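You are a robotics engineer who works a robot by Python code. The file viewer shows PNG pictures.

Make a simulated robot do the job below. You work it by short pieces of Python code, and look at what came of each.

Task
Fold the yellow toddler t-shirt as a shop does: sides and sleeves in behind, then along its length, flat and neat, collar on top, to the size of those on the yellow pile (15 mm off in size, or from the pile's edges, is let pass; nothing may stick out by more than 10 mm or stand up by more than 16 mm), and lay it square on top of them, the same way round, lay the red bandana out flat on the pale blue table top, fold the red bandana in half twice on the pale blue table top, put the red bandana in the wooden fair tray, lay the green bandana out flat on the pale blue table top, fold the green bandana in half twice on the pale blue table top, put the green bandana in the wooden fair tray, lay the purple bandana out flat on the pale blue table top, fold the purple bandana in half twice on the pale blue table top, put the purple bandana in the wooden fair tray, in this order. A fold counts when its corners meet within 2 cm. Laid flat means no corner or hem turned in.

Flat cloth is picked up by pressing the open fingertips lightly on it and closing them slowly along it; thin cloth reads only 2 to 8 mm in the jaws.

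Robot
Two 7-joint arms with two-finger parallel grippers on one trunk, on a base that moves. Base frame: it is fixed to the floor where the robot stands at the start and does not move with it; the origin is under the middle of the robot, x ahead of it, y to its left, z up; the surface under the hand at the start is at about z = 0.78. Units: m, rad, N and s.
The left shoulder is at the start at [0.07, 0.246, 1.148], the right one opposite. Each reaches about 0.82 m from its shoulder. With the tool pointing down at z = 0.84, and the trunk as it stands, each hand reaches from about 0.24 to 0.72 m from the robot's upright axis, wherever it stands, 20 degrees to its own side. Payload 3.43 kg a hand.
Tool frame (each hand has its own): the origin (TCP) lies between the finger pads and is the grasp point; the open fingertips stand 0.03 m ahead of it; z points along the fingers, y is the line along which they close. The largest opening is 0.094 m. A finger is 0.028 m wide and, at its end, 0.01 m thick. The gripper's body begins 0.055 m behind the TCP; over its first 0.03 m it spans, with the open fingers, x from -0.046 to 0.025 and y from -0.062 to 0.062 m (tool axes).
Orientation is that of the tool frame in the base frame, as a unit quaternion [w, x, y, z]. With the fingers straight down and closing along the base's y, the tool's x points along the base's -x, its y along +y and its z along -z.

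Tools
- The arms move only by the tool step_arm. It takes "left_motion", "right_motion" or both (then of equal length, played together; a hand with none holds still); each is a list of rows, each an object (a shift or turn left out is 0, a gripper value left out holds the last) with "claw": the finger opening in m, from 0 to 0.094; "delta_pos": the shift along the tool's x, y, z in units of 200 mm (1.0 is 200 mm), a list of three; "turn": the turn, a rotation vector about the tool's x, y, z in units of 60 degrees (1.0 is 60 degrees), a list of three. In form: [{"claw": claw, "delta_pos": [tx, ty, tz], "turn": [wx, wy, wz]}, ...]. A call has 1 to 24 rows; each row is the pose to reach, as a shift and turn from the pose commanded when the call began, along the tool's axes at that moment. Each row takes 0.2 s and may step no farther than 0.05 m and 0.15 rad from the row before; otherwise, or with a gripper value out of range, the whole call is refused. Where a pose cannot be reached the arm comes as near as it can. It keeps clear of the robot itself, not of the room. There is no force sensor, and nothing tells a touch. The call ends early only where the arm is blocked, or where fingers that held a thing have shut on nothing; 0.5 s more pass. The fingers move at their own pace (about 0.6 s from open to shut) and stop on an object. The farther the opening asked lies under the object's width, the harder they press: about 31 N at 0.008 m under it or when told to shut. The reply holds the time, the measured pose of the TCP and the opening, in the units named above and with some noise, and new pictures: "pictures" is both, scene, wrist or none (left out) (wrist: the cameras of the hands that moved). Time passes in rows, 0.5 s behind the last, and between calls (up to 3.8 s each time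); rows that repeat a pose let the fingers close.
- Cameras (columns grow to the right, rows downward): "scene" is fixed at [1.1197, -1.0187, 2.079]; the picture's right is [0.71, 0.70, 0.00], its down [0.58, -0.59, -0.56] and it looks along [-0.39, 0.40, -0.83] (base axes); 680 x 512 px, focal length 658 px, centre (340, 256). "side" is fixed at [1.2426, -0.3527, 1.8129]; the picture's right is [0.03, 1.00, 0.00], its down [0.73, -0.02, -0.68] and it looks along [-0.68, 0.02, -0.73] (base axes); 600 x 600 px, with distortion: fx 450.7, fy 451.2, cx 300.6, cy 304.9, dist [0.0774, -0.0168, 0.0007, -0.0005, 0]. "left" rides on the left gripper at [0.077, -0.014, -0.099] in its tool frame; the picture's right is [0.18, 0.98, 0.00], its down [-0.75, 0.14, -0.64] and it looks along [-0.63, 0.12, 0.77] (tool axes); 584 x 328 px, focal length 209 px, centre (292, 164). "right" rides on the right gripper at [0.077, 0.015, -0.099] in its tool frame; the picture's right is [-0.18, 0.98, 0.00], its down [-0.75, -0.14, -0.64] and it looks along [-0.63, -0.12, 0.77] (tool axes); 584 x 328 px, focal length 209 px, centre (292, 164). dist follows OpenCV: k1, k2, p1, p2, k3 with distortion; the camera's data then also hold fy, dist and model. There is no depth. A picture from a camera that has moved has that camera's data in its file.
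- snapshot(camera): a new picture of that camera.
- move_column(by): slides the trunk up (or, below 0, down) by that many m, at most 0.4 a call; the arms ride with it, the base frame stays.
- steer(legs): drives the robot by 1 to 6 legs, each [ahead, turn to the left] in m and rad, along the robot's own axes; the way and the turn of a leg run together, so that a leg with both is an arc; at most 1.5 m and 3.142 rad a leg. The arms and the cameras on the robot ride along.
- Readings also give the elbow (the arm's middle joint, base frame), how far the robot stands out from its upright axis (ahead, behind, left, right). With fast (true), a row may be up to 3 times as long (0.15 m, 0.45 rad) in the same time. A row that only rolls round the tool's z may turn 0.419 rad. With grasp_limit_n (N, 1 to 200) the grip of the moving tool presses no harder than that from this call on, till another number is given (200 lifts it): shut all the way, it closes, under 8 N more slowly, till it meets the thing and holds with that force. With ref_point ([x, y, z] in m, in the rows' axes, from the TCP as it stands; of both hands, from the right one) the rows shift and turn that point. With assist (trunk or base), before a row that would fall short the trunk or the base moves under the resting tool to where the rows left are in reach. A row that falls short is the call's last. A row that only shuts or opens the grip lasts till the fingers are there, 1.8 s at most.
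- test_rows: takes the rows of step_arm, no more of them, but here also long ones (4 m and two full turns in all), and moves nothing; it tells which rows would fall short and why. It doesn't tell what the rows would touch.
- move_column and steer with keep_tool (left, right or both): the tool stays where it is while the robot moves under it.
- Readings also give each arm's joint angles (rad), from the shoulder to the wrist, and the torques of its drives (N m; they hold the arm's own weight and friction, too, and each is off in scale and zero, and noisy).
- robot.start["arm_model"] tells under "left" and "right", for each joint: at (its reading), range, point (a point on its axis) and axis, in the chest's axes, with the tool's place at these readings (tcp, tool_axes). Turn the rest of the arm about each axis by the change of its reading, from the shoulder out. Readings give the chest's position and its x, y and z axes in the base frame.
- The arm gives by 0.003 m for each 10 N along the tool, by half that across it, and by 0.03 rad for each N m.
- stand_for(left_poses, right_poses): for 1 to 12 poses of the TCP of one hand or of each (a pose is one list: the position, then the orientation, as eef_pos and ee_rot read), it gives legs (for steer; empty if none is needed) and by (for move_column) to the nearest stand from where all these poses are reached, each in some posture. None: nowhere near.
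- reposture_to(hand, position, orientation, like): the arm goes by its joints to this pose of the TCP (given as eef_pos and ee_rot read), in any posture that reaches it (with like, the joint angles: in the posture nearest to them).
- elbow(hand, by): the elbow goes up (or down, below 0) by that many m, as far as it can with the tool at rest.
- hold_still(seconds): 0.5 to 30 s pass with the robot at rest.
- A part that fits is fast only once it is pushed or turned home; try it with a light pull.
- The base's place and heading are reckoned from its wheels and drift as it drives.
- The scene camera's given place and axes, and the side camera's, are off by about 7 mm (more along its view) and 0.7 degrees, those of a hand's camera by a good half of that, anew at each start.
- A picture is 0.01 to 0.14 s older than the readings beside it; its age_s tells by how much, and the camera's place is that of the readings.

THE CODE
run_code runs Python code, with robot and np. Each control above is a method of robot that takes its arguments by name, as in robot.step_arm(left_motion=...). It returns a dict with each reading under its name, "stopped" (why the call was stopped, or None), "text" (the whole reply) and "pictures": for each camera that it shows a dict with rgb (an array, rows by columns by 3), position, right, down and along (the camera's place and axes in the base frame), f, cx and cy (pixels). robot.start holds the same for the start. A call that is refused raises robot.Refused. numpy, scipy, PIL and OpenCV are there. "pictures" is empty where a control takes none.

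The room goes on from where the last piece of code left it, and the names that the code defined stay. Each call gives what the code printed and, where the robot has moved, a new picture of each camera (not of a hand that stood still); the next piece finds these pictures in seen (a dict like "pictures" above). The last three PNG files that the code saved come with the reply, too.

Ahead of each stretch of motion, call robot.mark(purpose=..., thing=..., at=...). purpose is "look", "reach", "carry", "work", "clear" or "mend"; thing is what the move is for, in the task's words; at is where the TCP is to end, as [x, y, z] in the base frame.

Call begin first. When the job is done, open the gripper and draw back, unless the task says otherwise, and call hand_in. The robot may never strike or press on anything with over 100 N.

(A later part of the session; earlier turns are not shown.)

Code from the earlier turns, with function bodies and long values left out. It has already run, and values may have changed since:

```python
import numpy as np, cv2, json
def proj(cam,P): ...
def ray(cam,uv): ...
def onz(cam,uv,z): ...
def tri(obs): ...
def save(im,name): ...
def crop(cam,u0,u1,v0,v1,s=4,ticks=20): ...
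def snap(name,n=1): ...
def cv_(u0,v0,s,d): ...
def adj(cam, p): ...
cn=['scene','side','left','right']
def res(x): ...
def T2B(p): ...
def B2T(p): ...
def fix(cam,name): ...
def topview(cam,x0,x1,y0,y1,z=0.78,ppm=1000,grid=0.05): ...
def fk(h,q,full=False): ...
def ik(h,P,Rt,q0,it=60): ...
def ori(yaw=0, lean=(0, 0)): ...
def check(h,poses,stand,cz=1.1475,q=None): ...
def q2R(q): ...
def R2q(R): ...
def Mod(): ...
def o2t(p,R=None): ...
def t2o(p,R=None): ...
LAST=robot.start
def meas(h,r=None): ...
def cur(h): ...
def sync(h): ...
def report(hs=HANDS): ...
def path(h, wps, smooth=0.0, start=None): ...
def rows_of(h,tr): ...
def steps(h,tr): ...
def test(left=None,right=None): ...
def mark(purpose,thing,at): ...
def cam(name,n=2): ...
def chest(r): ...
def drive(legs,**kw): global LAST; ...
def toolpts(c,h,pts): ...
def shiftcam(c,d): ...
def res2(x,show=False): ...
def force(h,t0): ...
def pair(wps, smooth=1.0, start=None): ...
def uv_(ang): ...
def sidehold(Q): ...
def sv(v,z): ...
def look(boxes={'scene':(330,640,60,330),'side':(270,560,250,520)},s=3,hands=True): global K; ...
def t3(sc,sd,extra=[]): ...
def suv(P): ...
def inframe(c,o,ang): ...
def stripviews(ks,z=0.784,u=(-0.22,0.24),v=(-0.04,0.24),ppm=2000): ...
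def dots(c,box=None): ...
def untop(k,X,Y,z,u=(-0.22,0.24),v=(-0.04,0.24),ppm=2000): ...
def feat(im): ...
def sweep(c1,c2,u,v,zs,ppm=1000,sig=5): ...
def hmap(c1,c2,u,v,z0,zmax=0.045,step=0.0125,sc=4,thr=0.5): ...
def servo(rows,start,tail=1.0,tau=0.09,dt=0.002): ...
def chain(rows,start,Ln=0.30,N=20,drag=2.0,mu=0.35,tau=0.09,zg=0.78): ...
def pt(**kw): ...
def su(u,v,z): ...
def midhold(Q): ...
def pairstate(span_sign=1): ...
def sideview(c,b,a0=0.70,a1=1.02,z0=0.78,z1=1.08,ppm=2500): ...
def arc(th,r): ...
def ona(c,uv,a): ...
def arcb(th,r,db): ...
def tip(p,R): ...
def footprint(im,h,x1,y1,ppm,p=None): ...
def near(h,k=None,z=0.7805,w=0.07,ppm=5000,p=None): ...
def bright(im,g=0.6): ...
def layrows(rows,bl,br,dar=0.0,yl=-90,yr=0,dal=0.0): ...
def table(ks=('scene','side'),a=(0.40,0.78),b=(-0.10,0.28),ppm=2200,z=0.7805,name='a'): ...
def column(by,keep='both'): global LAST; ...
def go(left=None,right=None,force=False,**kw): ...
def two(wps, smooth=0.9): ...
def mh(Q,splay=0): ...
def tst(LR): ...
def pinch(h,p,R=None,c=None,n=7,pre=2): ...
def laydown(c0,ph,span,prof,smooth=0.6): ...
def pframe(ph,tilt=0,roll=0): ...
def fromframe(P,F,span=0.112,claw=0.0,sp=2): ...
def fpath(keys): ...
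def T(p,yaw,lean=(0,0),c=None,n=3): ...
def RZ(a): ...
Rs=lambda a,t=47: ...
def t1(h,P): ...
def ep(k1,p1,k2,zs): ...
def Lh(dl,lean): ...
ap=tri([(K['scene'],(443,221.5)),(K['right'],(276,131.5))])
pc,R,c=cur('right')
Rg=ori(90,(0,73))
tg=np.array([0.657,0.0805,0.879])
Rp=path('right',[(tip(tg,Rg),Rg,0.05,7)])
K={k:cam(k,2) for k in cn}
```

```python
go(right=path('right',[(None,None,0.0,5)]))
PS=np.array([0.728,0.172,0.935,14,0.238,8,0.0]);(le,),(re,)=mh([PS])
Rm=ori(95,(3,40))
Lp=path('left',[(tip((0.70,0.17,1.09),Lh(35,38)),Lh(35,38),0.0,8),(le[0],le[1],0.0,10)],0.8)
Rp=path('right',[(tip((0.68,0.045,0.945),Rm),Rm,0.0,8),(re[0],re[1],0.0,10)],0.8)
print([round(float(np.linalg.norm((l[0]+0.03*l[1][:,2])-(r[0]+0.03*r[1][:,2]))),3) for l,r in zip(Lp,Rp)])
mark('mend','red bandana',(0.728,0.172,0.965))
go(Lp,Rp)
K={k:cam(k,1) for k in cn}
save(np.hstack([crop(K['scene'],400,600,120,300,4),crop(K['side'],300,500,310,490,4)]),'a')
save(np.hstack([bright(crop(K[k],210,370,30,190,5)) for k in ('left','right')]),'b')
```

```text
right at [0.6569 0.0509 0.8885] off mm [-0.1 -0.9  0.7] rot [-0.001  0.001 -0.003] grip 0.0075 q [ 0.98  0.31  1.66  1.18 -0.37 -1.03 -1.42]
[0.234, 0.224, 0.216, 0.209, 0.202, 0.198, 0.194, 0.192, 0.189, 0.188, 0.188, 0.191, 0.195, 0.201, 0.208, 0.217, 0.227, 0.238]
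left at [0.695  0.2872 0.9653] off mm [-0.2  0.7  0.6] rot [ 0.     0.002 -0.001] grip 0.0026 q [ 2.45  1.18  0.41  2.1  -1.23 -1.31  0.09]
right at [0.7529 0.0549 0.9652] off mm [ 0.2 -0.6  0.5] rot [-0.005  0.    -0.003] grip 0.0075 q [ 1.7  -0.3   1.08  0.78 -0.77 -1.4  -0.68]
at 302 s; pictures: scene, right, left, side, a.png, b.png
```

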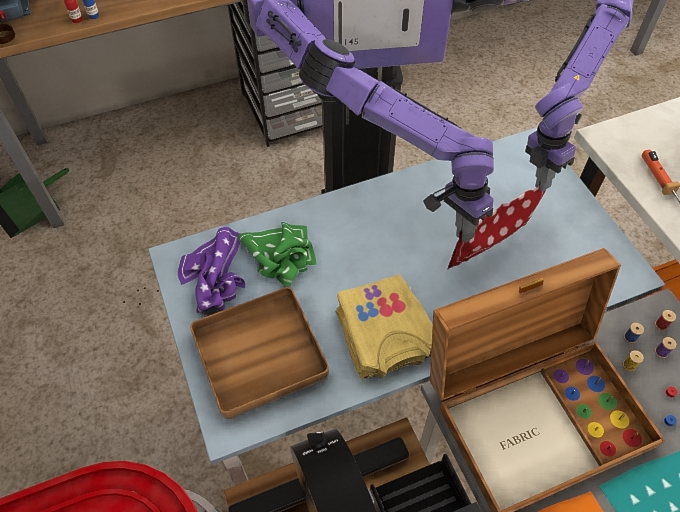

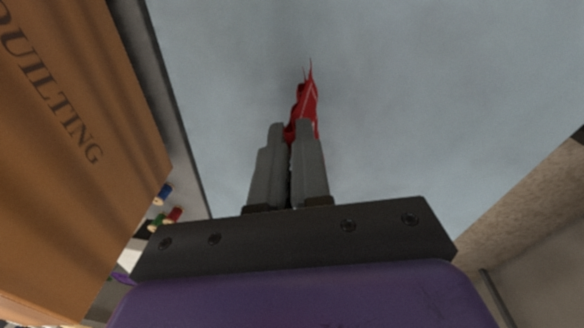

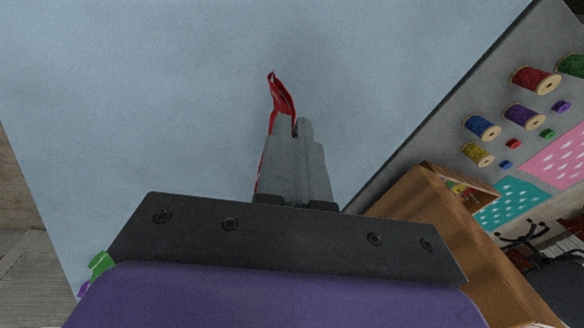

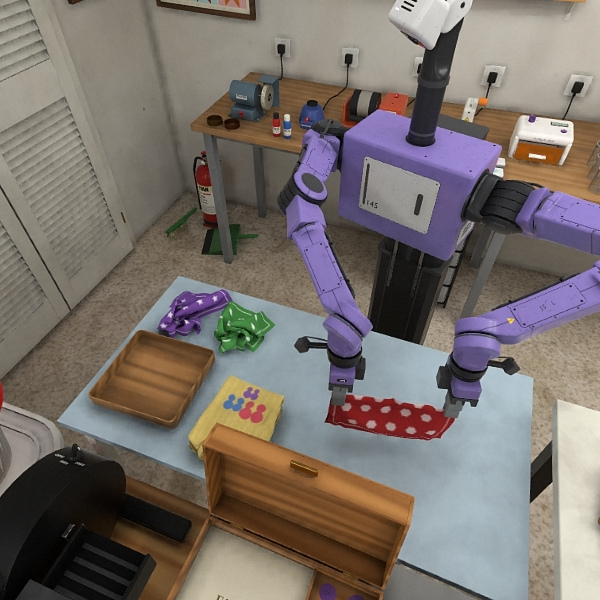

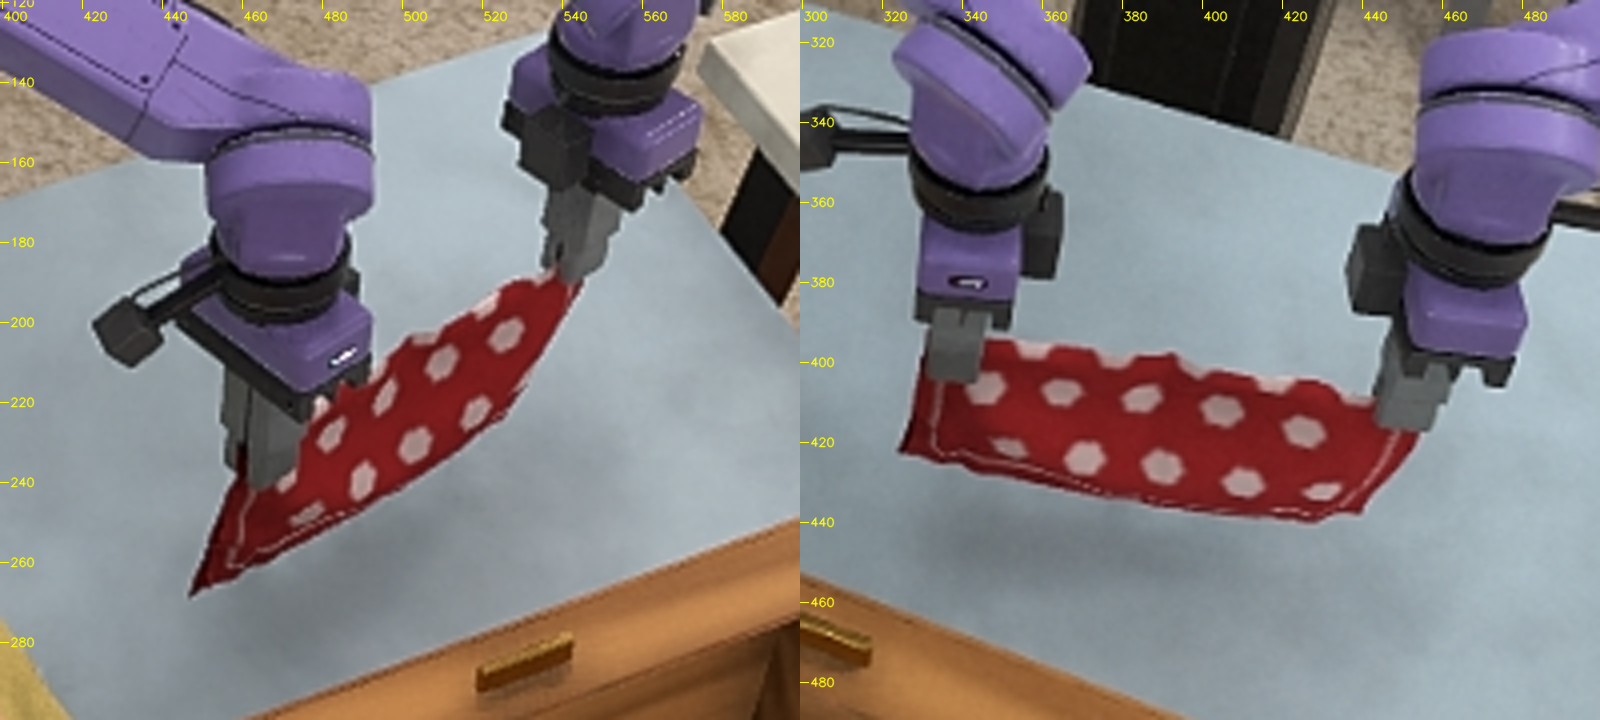

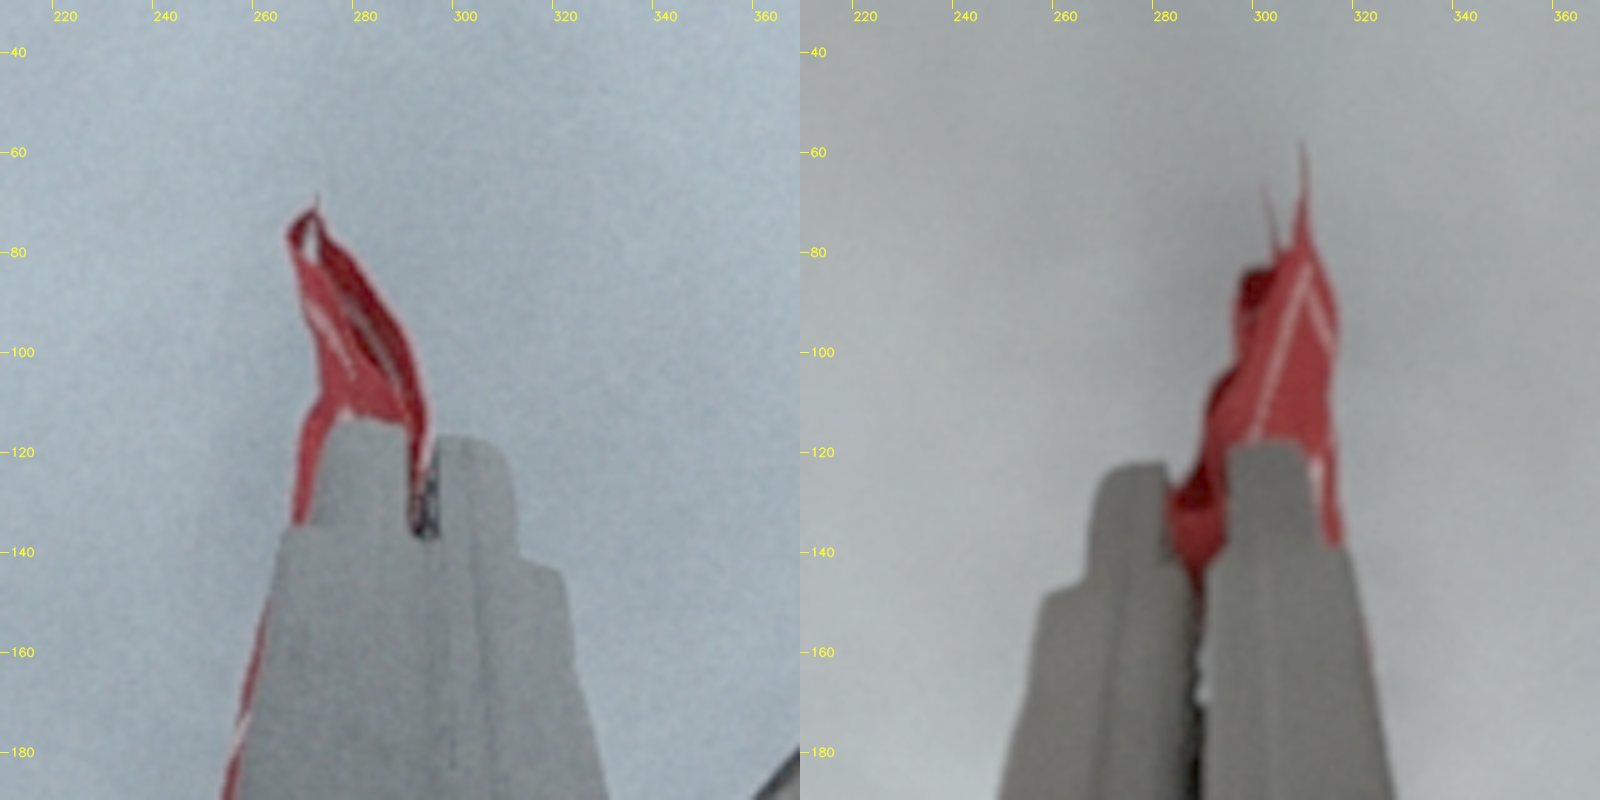

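```python
u,v=uv_(14);c0=np.array([0.728,0.172,0.935])
def rel(P): d=P-c0;return np.round([d@u,d@v,d[2]],3)
for nm,a_,b_ in[('d1',(490,239.5),(370.5,424)),('d2',(503.5,230.5),(390,426)),('d3',(518.5,222.5),(410.5,430.5)),('u1',(481.5,229),(365.5,407)),('u2',(495.5,218.5),(385.5,409)),('u3',(510,210),(405.5,412)),('u4',(526.5,202.5),(425.5,417)),('cr',(447,268.5),(324.5,422.5))]:
    P,e=tri([(K['scene'],a_),(K['side'],b_)]);print(nm,rel(P),e)
for nm,p,q in[('right near tip',(310,58),(447,268.5)),('right far tip',(302.5,65.5),(452,266))]:
    P,e=tri([(K['right'],p),(K['scene'],q)]);print(nm,rel(P),e)
P,e=tri([(K['left'],(273,68.5)),(K['side'],(439.5,437.5))]);print('left',rel(P),e)
```

```text
d1 [ 0.011 -0.04  -0.063] [array([0.1, 0.4]), array([ 0.1, -0.4])]
d2 [ 0.009  0.004 -0.064] [array([0.1, 0.3]), array([ 0.1, -0.3])]
d3 [ 0.012  0.05  -0.067] [array([0.2, 0.4]), array([ 0.1, -0.5])]
u1 [-0.01  -0.055 -0.03 ] [array([-0.1, -0.3]), array([-0.1,  0.3])]
u2 [-0.011 -0.011 -0.029] [array([0.1, 0.2]), array([ 0. , -0.2])]
u3 [-0.01   0.033 -0.03 ] [array([0. , 0.2]), array([ 0. , -0.2])]
u4 [-0.001  0.075 -0.025] [array([0.1, 0.3]), array([ 0.1, -0.3])]
cr [-0.007 -0.143 -0.113] [array([0.3, 0.7]), array([ 0.2, -0.7])]
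right near tip [-0.008 -0.143 -0.112] [array([ 0.2, -0.5]), array([ 0.2, -0. ])]
right far tip [-0.001 -0.139 -0.097] [array([-0.4,  1.1]), array([-0.5,  0.1])]
left [-0.005  0.127 -0.118] [array([-1.4,  1.4]), array([0.7, 0.7])]
at 302 s; pictures: none, as the robot has not moved
```

```python
mark('work','red bandana',(0.56,0.11,0.815))
Q0=pair([((0.748,0.155,0.912),14,0.241,14,0,3),((0.748,0.155,0.912),14,0.241,16,0,1)],0)
PS=Q0[-1]
Q=laydown((0.748,0.155),14,0.241,[(0.042,0.893,24,0,1),(0.082,0.870,32,0,1),(0.125,0.838,41,0,2),(0.168,0.794,47,0,3)],0)
Q=np.vstack([Q0,Q]);print(tst(mh(Q)))
go(*mh(Q));PS=Q[-1]
K={k:cam(k,2) for k in cn}
table(('scene','side'),a=(0.47,0.79),b=(-0.05,0.31),ppm=2250)
save(np.hstack([bright(crop(K['left'],250,410,40,200,5)),bright(crop(K['right'],180,340,40,200,5))]),'b')
```

```text
every row is in reach
Traceback (most recent call last):
  File "code130", line 6, in <module>
    go(*mh(Q));PS=Q[-1]
    ~~^^^^^^^^
  File "code64", line 13, in go
    ok=_go(left,right,**kw)
  File "code8", line 59, in go
    LAST=robot.step_arm(**{h+'_motion':rows_of(h,t[i:i+24]) for h,t in trs.items()},**kw)
Refused: row 5 steps farther than a row can; nothing moved
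at 302 s; pictures: scene, side
```

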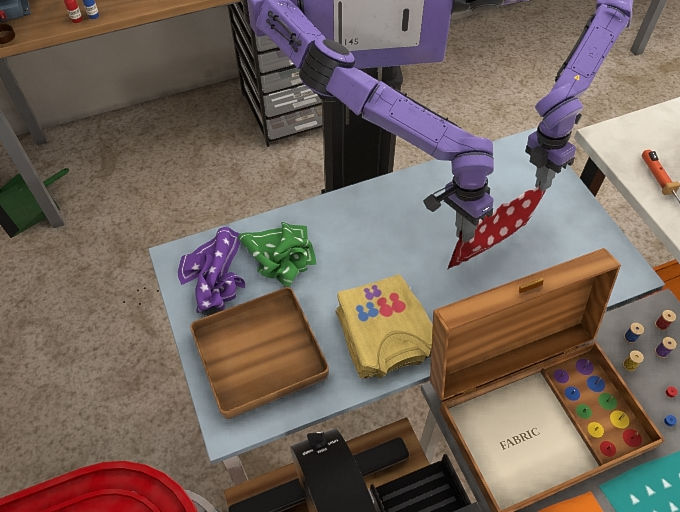

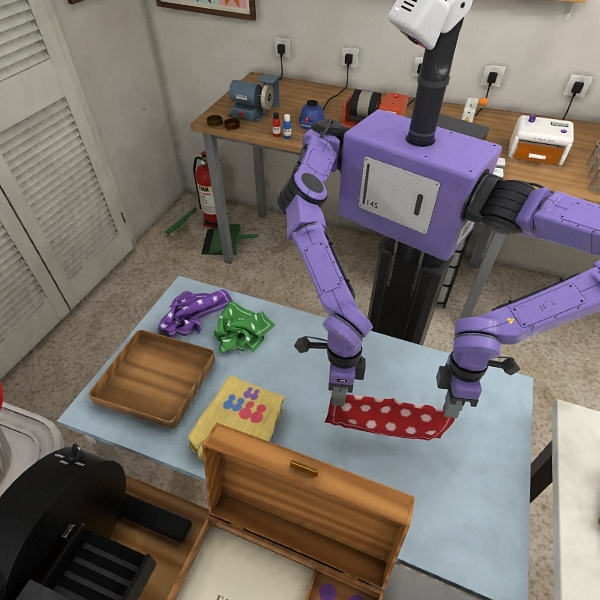

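```python
PS=Q0[-1]
Q=laydown((0.748,0.155),14,0.241,[(0.040,0.895,23,0,1),(0.078,0.873,30,0,1),(0.125,0.838,41,0,2),(0.168,0.794,47,0,3)],0)
Q=np.vstack([Q0,Q])
go(*mh(Q));PS=Q[-1]
K={k:cam(k,2) for k in cn}
table(('scene','side'),a=(0.47,0.79),b=(-0.05,0.31),ppm=2250)
save(np.hstack([bright(crop(K['left'],250,410,40,200,5)),bright(crop(K['right'],180,340,40,200,5))]),'b')
```

```text
left at [0.5347 0.2268 0.8146] off mm [0.1 0.9 0.1] rot [ 0.    -0.001  0.003] grip 0.0026 q [ 1.44  0.64  0.54  2.35 -2.21 -2.14  1.89]
right at [ 0.5925 -0.0076  0.8153] off mm [-0.4  0.3  0.8] rot [ 0.001 -0.001 -0.005] grip 0.0078 q [ 1.6   0.1   0.71  1.91 -2.67 -1.14  0.91]
at 305 s; pictures: scene, right, left, side, a.png, b.png
```

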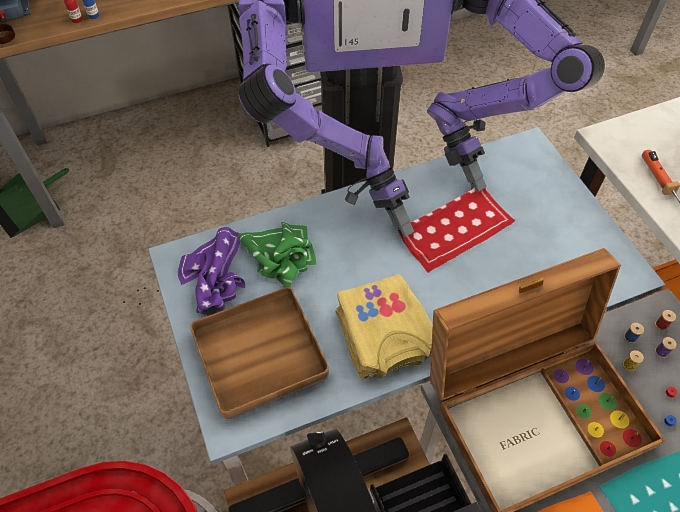

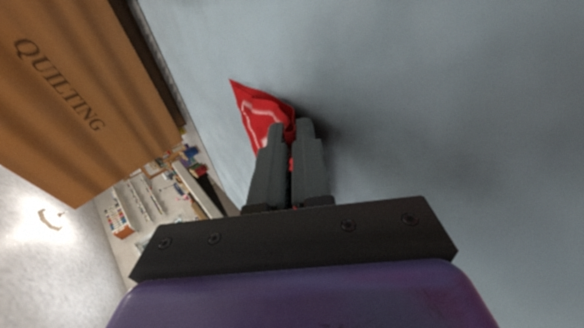

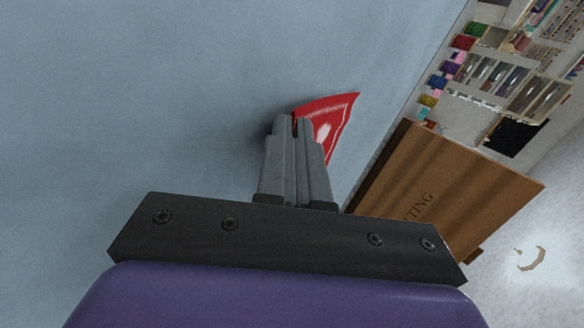

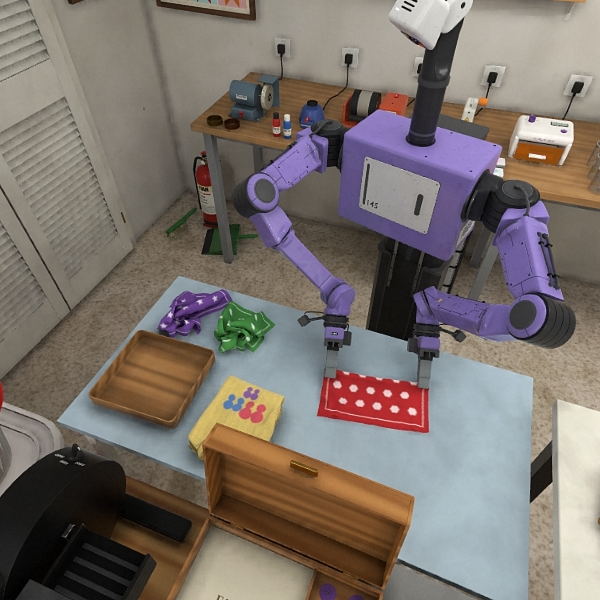

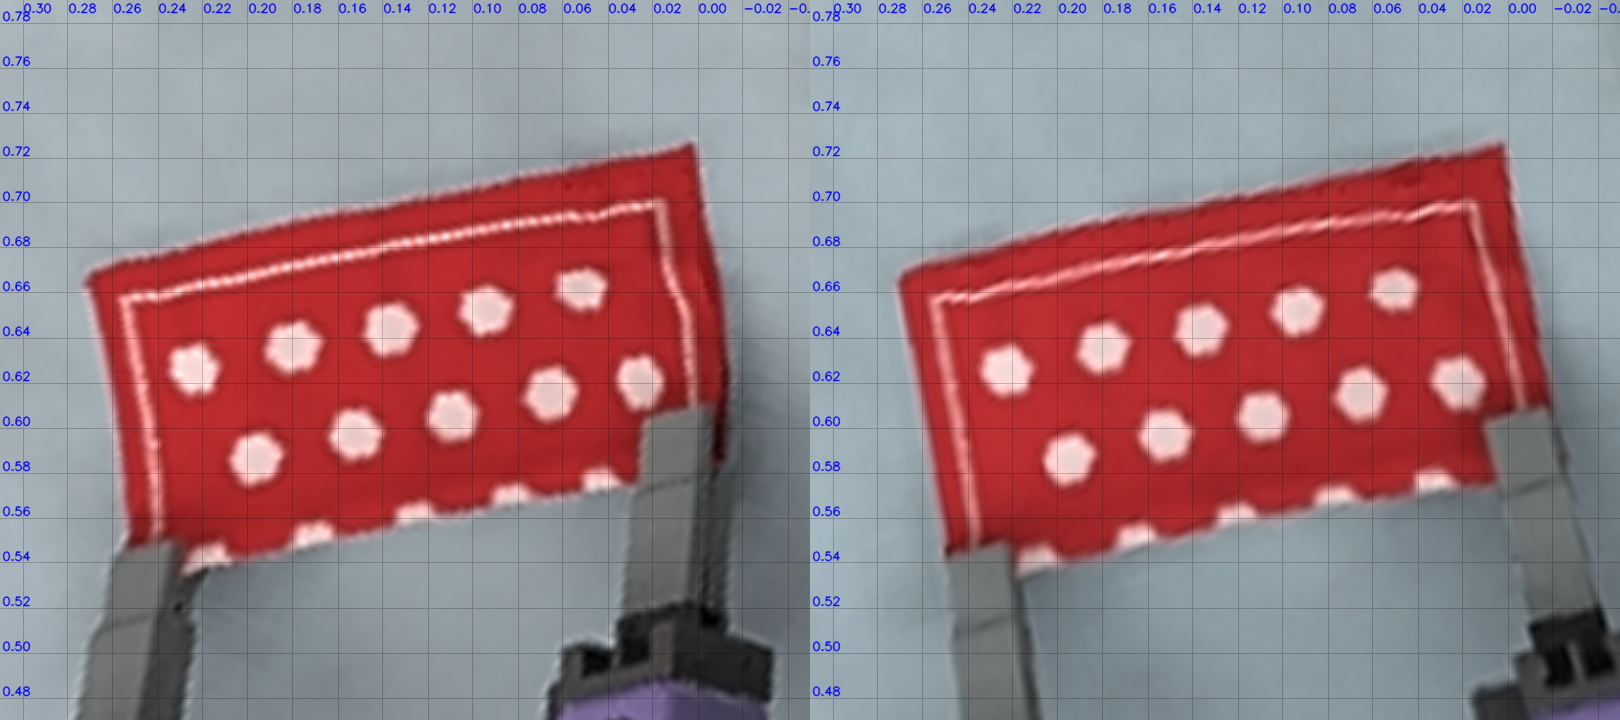

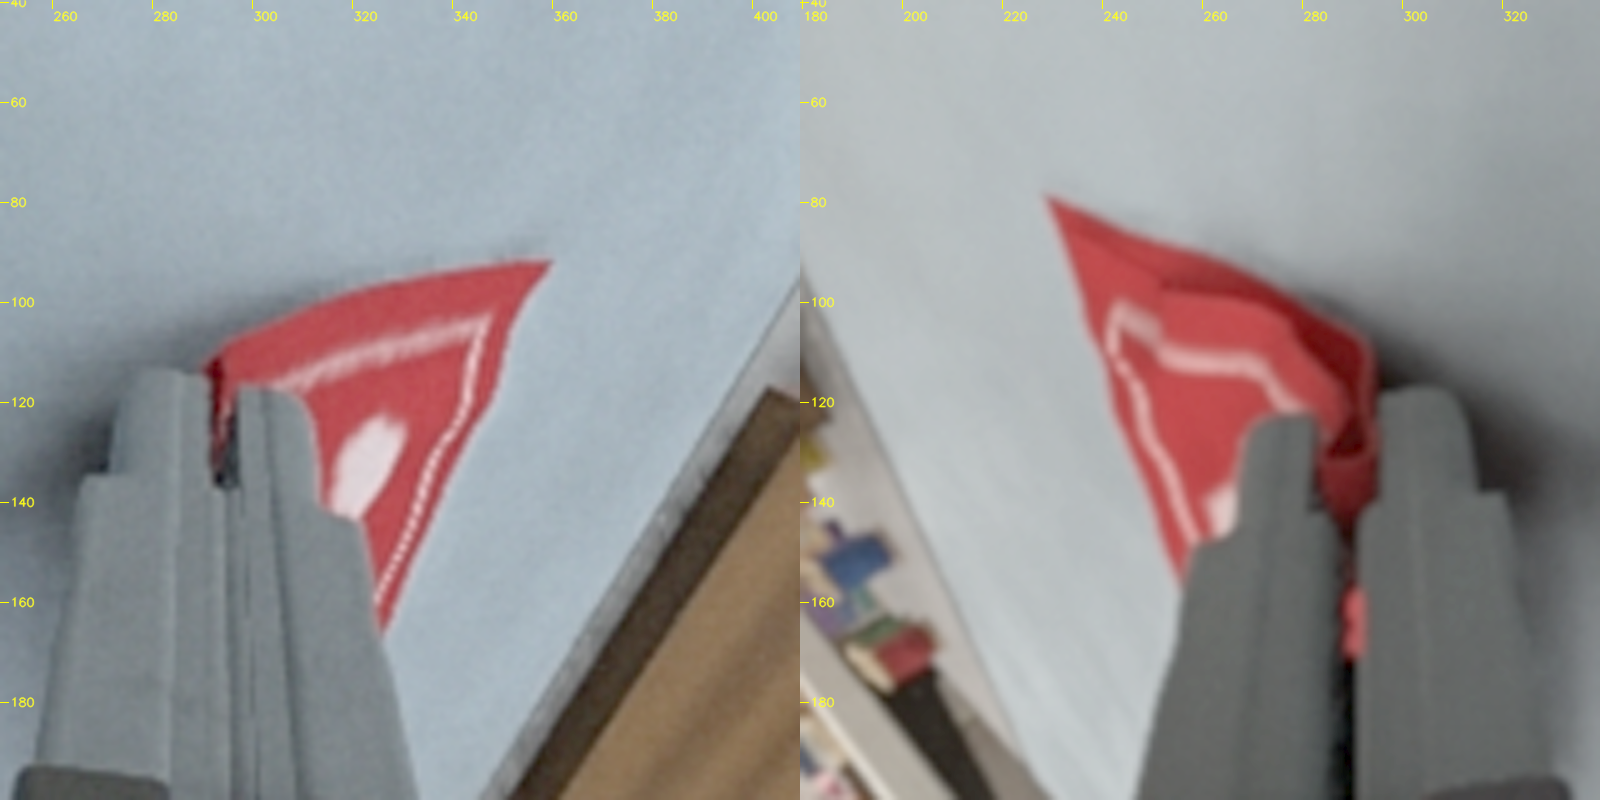

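```python
def release_and_turn(c2,ph,op=0.066,span2=0.125):
    u,v=uv_(ph);c=np.array([PS[0],PS[1],0]);sp=PS[4]
    Q1=pair([(c+[0,0,0.7965],ph,sp,47,0.02,3),(c-0.032*u+[0,0,0.803],ph,sp,46,0.02,3)],0)
    Q2=pair([(c-0.034*u-0.03*v+[0,0,0.818],ph-6,0.19,30,0.028,4),(c+0.0*u-0.02*v+[0,0,0.85],ph-29,0.18,6,0.045,5),((c2[0],c2[1],0.838),ph-90,span2,0,op,9)],0.7,start=Q1[-1])
    Q=np.vstack([Q1,Q2]);return np.c_[Q,np.r_[np.zeros(len(Q)-9),np.linspace(0,1,9)]]
Q=release_and_turn((0.634,0.123),14)
LR=mh(Q);print(tst(LR))
mark('reach','red bandana',(0.634,0.123,0.868))
go(*LR);PS=Q[-1][:7]
K={k:cam(k,3) for k in cn}
table(('scene','side'),a=(0.47,0.79),b=(-0.05,0.31),ppm=2250)
table(('left','right'),a=(0.47,0.79),b=(-0.05,0.31),ppm=2250,name='b')
```

```text
every row is in reach
left at [0.695  0.1388 0.8686] off mm [-0.2  0.6  0.6] rot [ 0.001  0.005 -0.002] grip 0.067 q [ 1.79  0.71  0.86  1.76 -1.15 -1.17 -1.35]
right at [0.5724 0.1082 0.869 ] off mm [-0.4  0.4  1. ] rot [-0.002 -0.001 -0.006] grip 0.0667 q [ 1.75 -0.28  0.97  1.44 -0.98 -1.13  1.37]
at 316 s; pictures: scene, right, left, side, a.png, b.png
```

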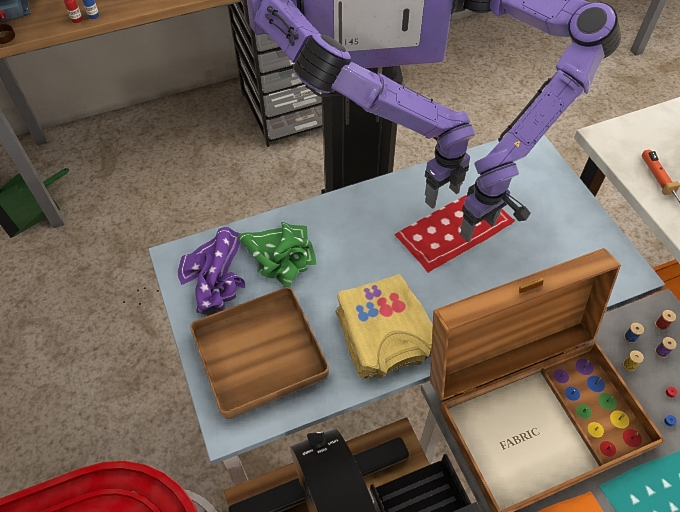

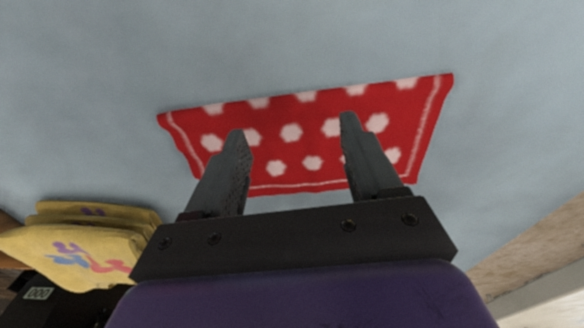

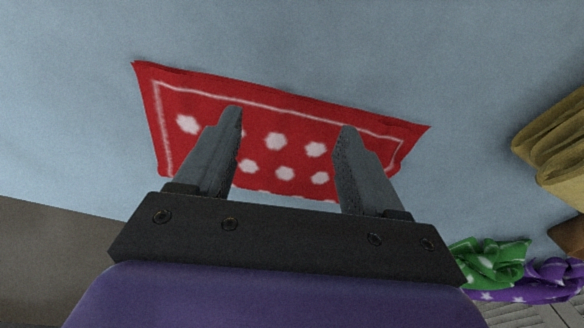

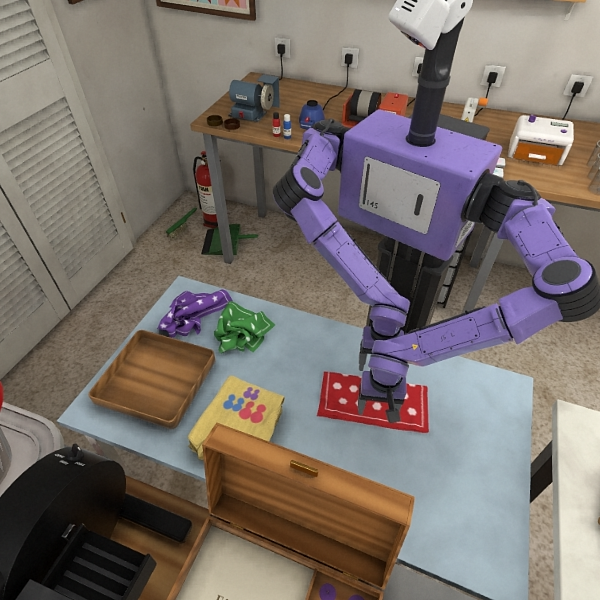

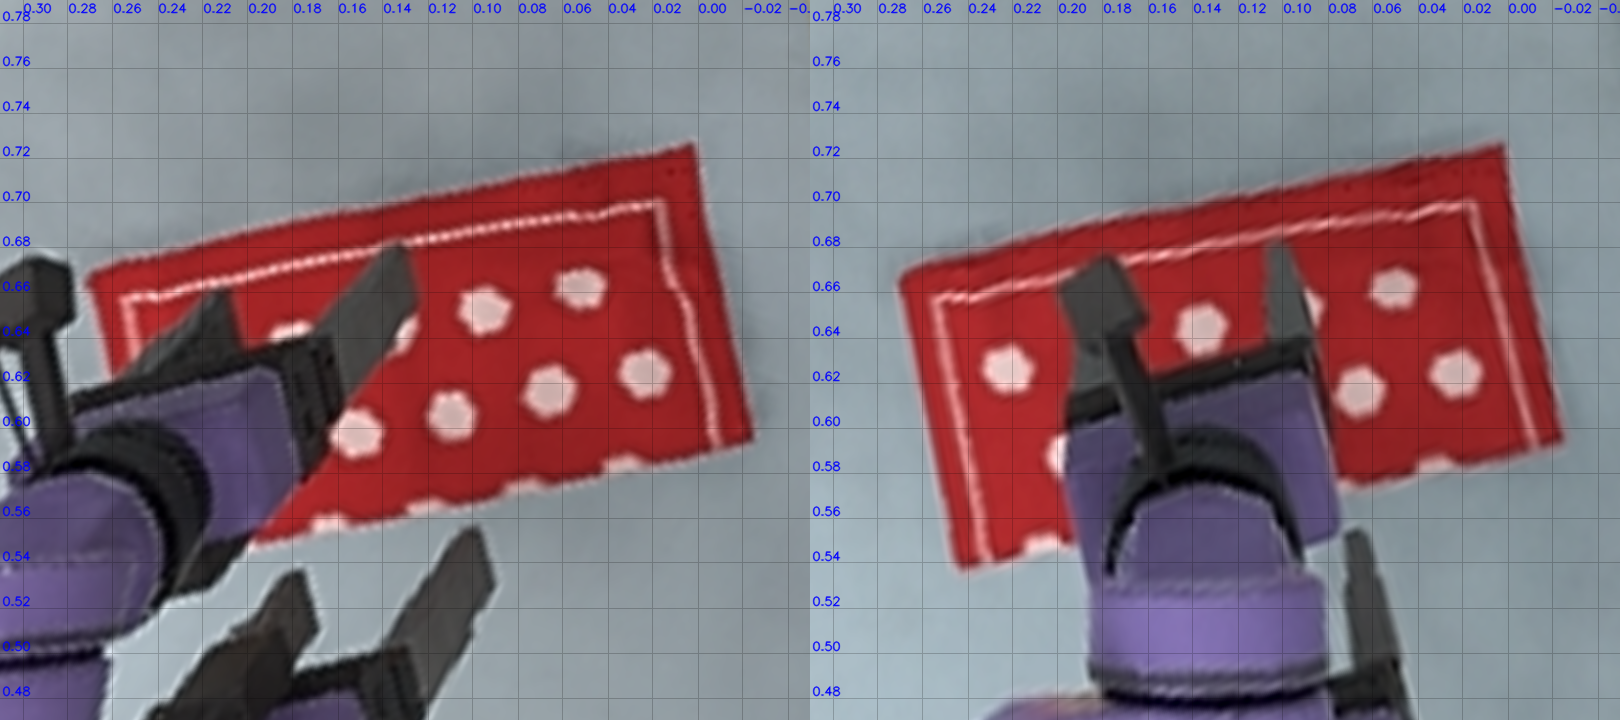

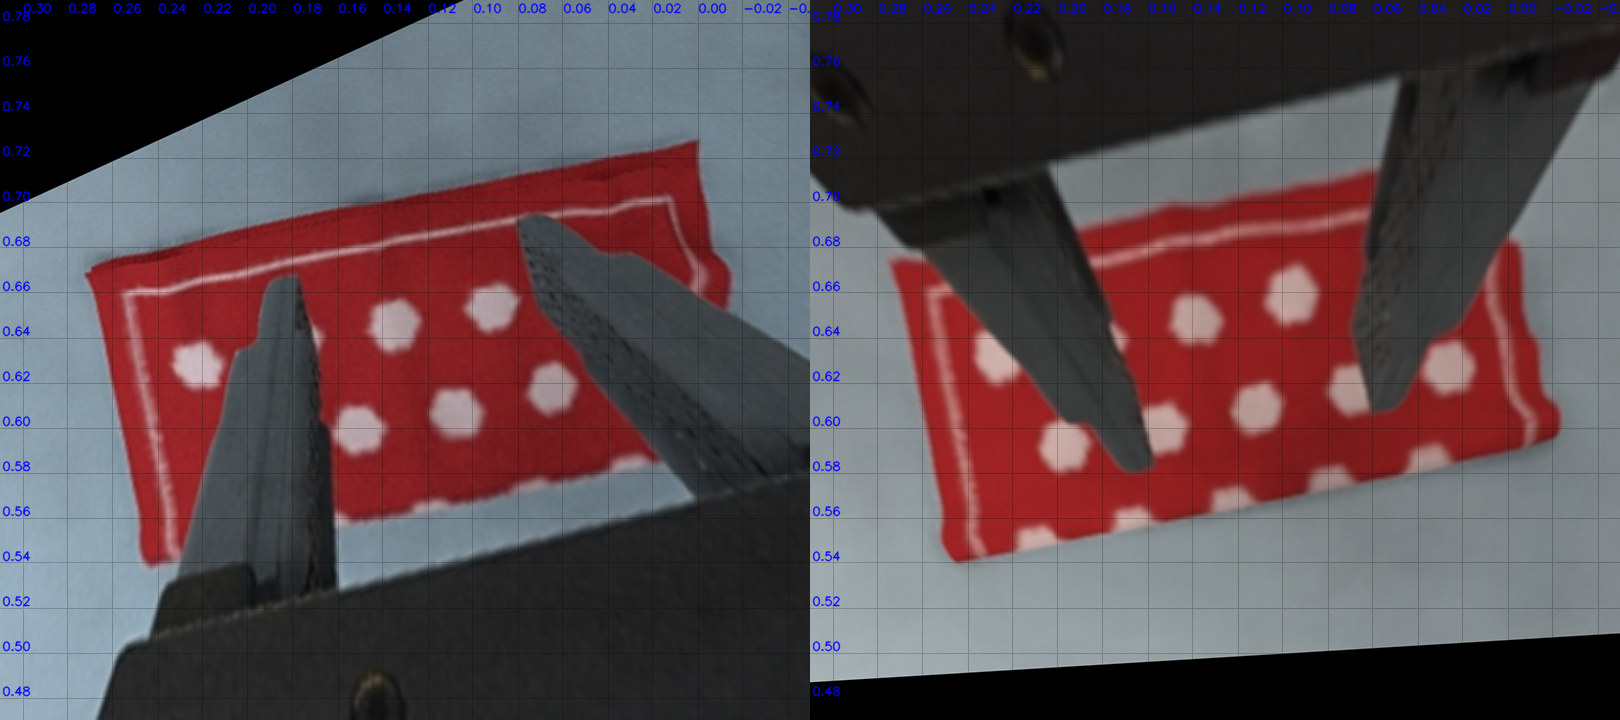

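```python
mark('work','red bandana',(0.6337,0.1233,0.8085))
c2=(0.6337,0.1233);ph2=-79
Q=pair([((*c2,0.797),ph2,0.1126,0,0.066,3),((*c2,0.7782),ph2,0.1126,0,0.066,3),((*c2,0.7782),ph2,0.1126,0,0.066,1),((*c2,0.7782),ph2,0.1126,0,0.02,9)],0)
Lp,Rp=mh(Q,0.5);Rp=[(p-[0,0,0.0007],R,c) for p,R,c in Rp]
go(Lp,Rp);PS=Q[-1]
K={k:cam(k,3) for k in cn}
table(('side','left'),a=(0.47,0.79),b=(-0.05,0.31),ppm=2250)
save(np.hstack([bright(crop(K['left'],220,370,70,190,6)),bright(crop(K['right'],220,370,70,190,6))]),'b')
```

```text
left at [0.6894 0.1343 0.8117] off mm [0.2 0.2 3.5] rot [ 0.001 -0.005  0.002] grip 0.0191 q [ 1.67  0.63  0.84  1.67 -1.27 -1.04 -1.39]
right at [0.5777 0.113  0.8104] off mm [-0.4  0.5  2.9] rot [ 0.003  0.002 -0.008] grip 0.0191 q [ 1.52 -0.3   0.96  1.27 -1.11 -1.16  1.39]
at 322 s; pictures: scene, right, left, side, a.png, b.png
```

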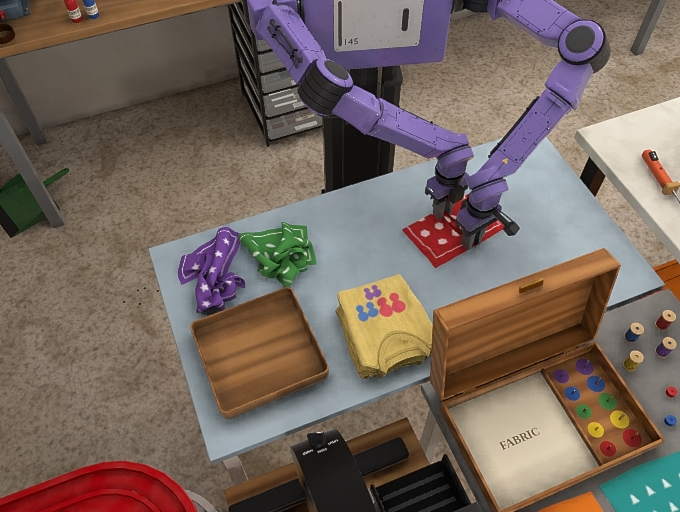

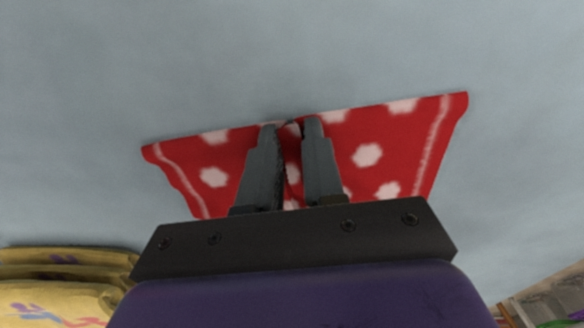

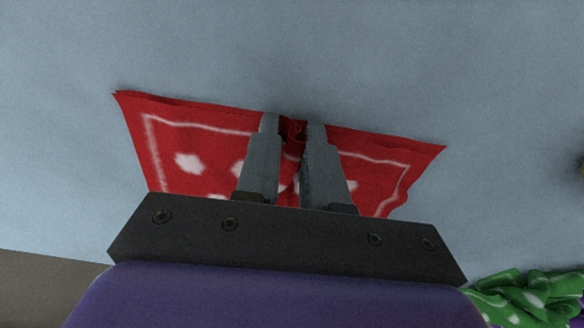

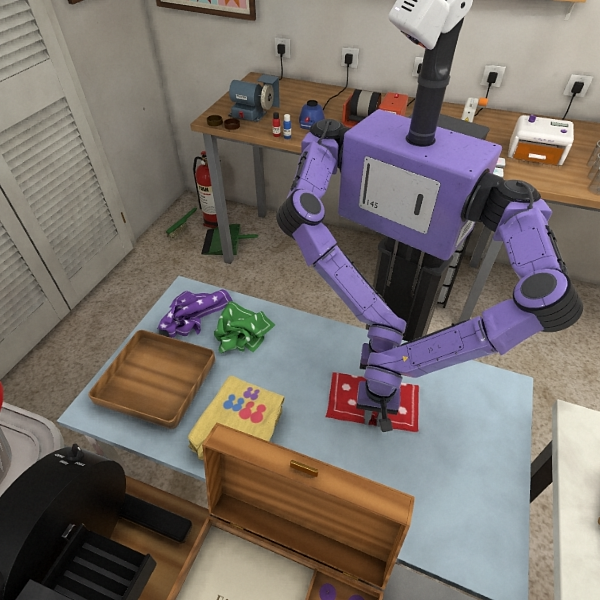

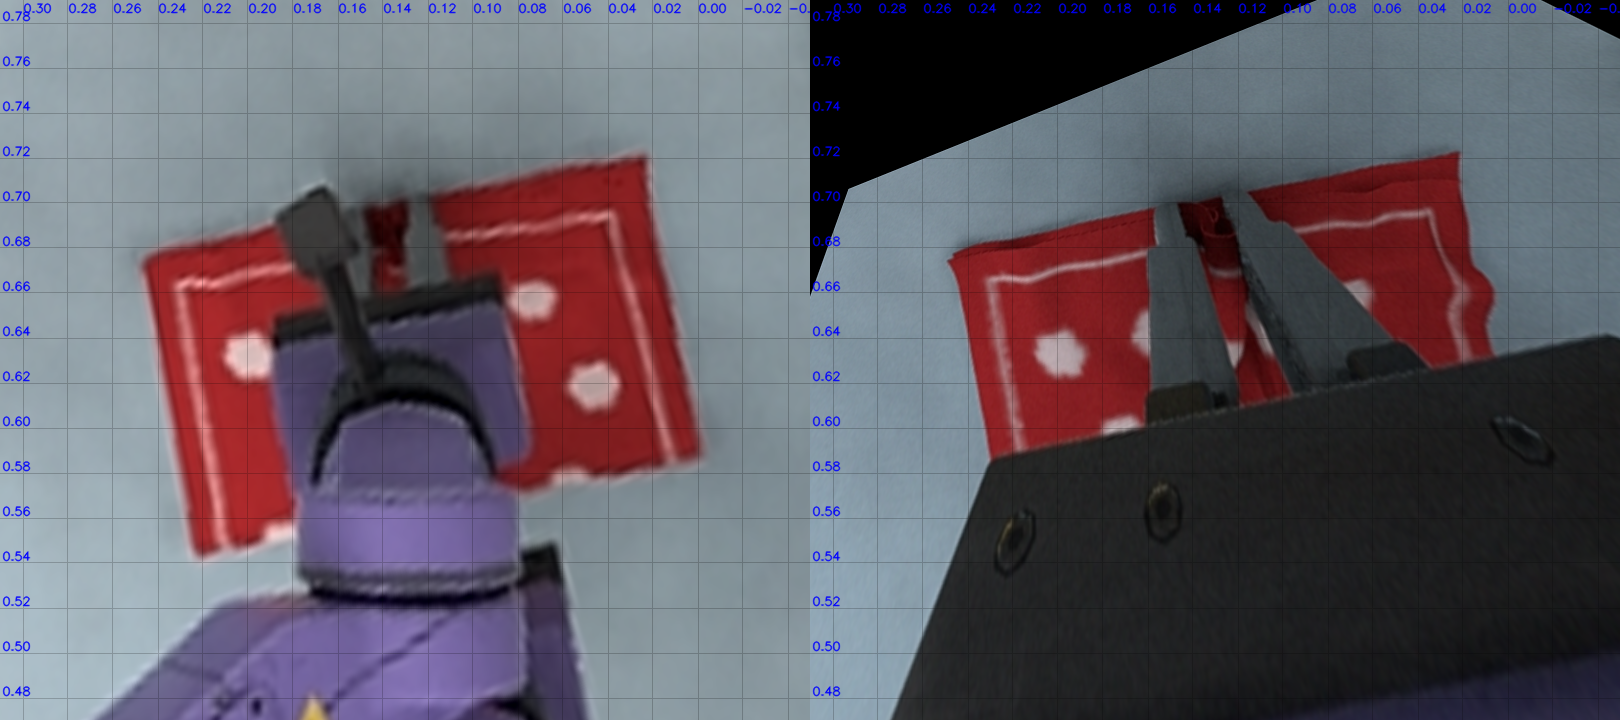

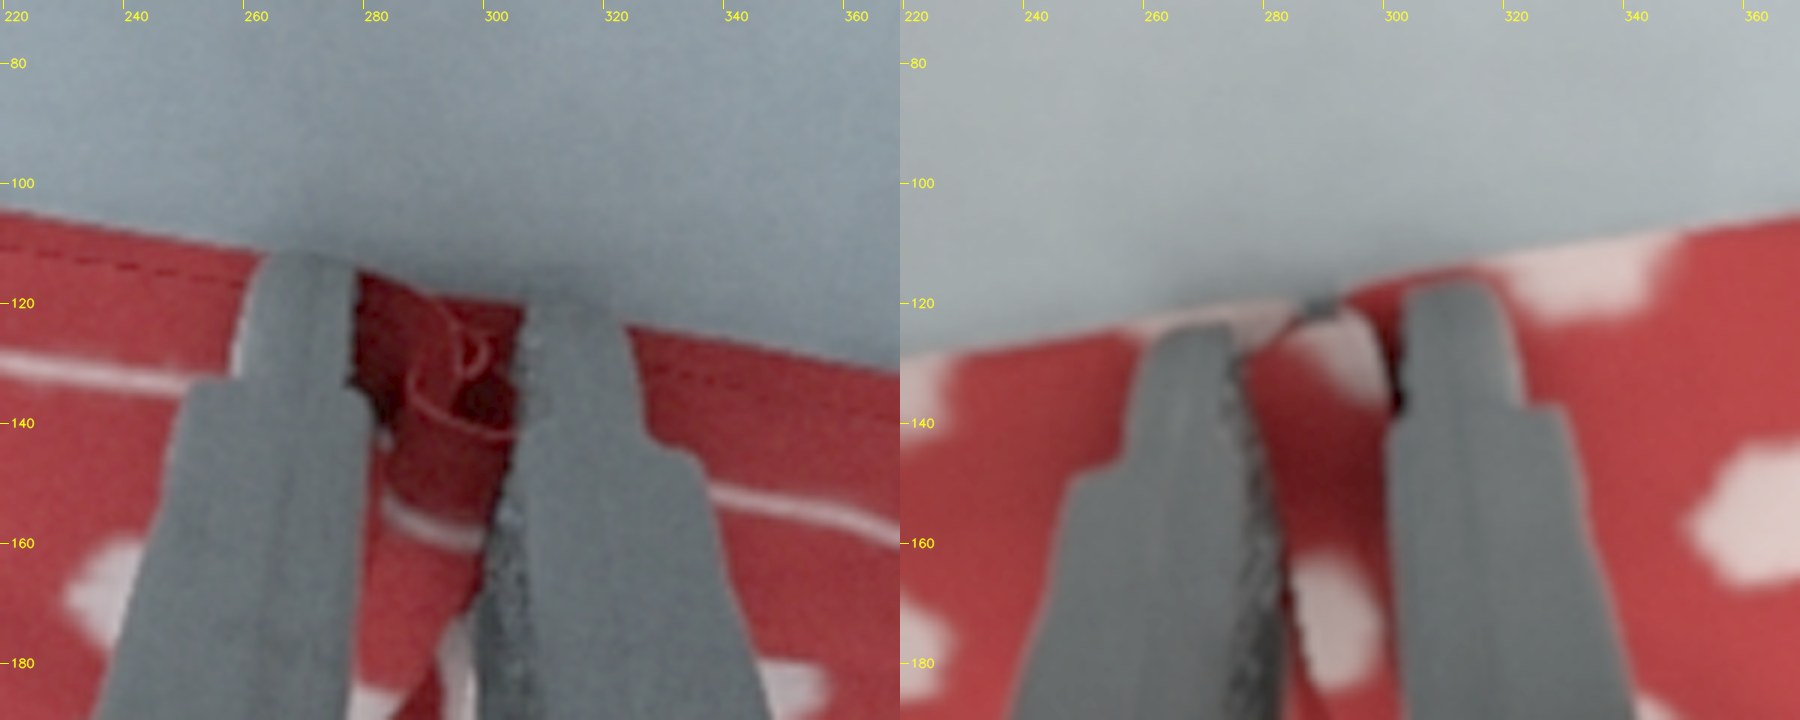

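```python
go(path('left',[(None,None,0.0,4)]),path('right',[(None,None,0.0,4)]))
PS=np.array([*c2,0.7782,ph2,0.1126,0,0.0])
mark('work','red bandana',(0.70,0.04,0.94))
Q=pair([((*c2,0.82),ph2,0.1126,0,0,3),((0.636,0.12,0.89),ph2+4,0.1126,0,0,5),((0.665,0.09,0.915),-45,0.1126,3,0,4),((0.712,0.04,0.912),-6,0.1126,12,0,6)],0.8)
go(*mh(Q,0.5));PS=Q[-1]
K={k:cam(k,1) for k in cn}
save(np.hstack([crop(K['scene'],360,520,160,310,5),crop(K['side'],260,420,320,470,5)]),'a')
save(np.hstack([bright(crop(K[k],210,370,30,190,5)) for k in ('left','right')]),'b')
```

```text
left at [0.6892 0.1347 0.8118] off mm [-0.   0.6  3.6] rot [ 0.005 -0.005  0.004] grip 0.0087 q [ 1.67  0.63  0.83  1.68 -1.27 -1.04 -1.38]
right at [0.5779 0.113  0.8105] off mm [-0.3  0.5  3. ] rot [ 0.001  0.001 -0.002] grip 0.0055 q [ 1.53 -0.3   0.96  1.27 -1.11 -1.16  1.39]
left at [0.712  0.0981 0.9414] off mm [0.3 1.1 0.1] rot [-0.001 -0.001 -0.002] grip 0.0029 q [ 2.1   0.55  0.71  1.88 -1.22 -1.01  0.04]
right at [ 0.6996 -0.0154  0.9423] off mm [-0.3  0.2  1. ] rot [-0.002 -0.001 -0.006] grip 0.0052 q [ 1.64  0.11  1.26  1.39 -1.24 -1.41 -0.02]
at 334 s; pictures: scene, right, left, side, a.png, b.png
```

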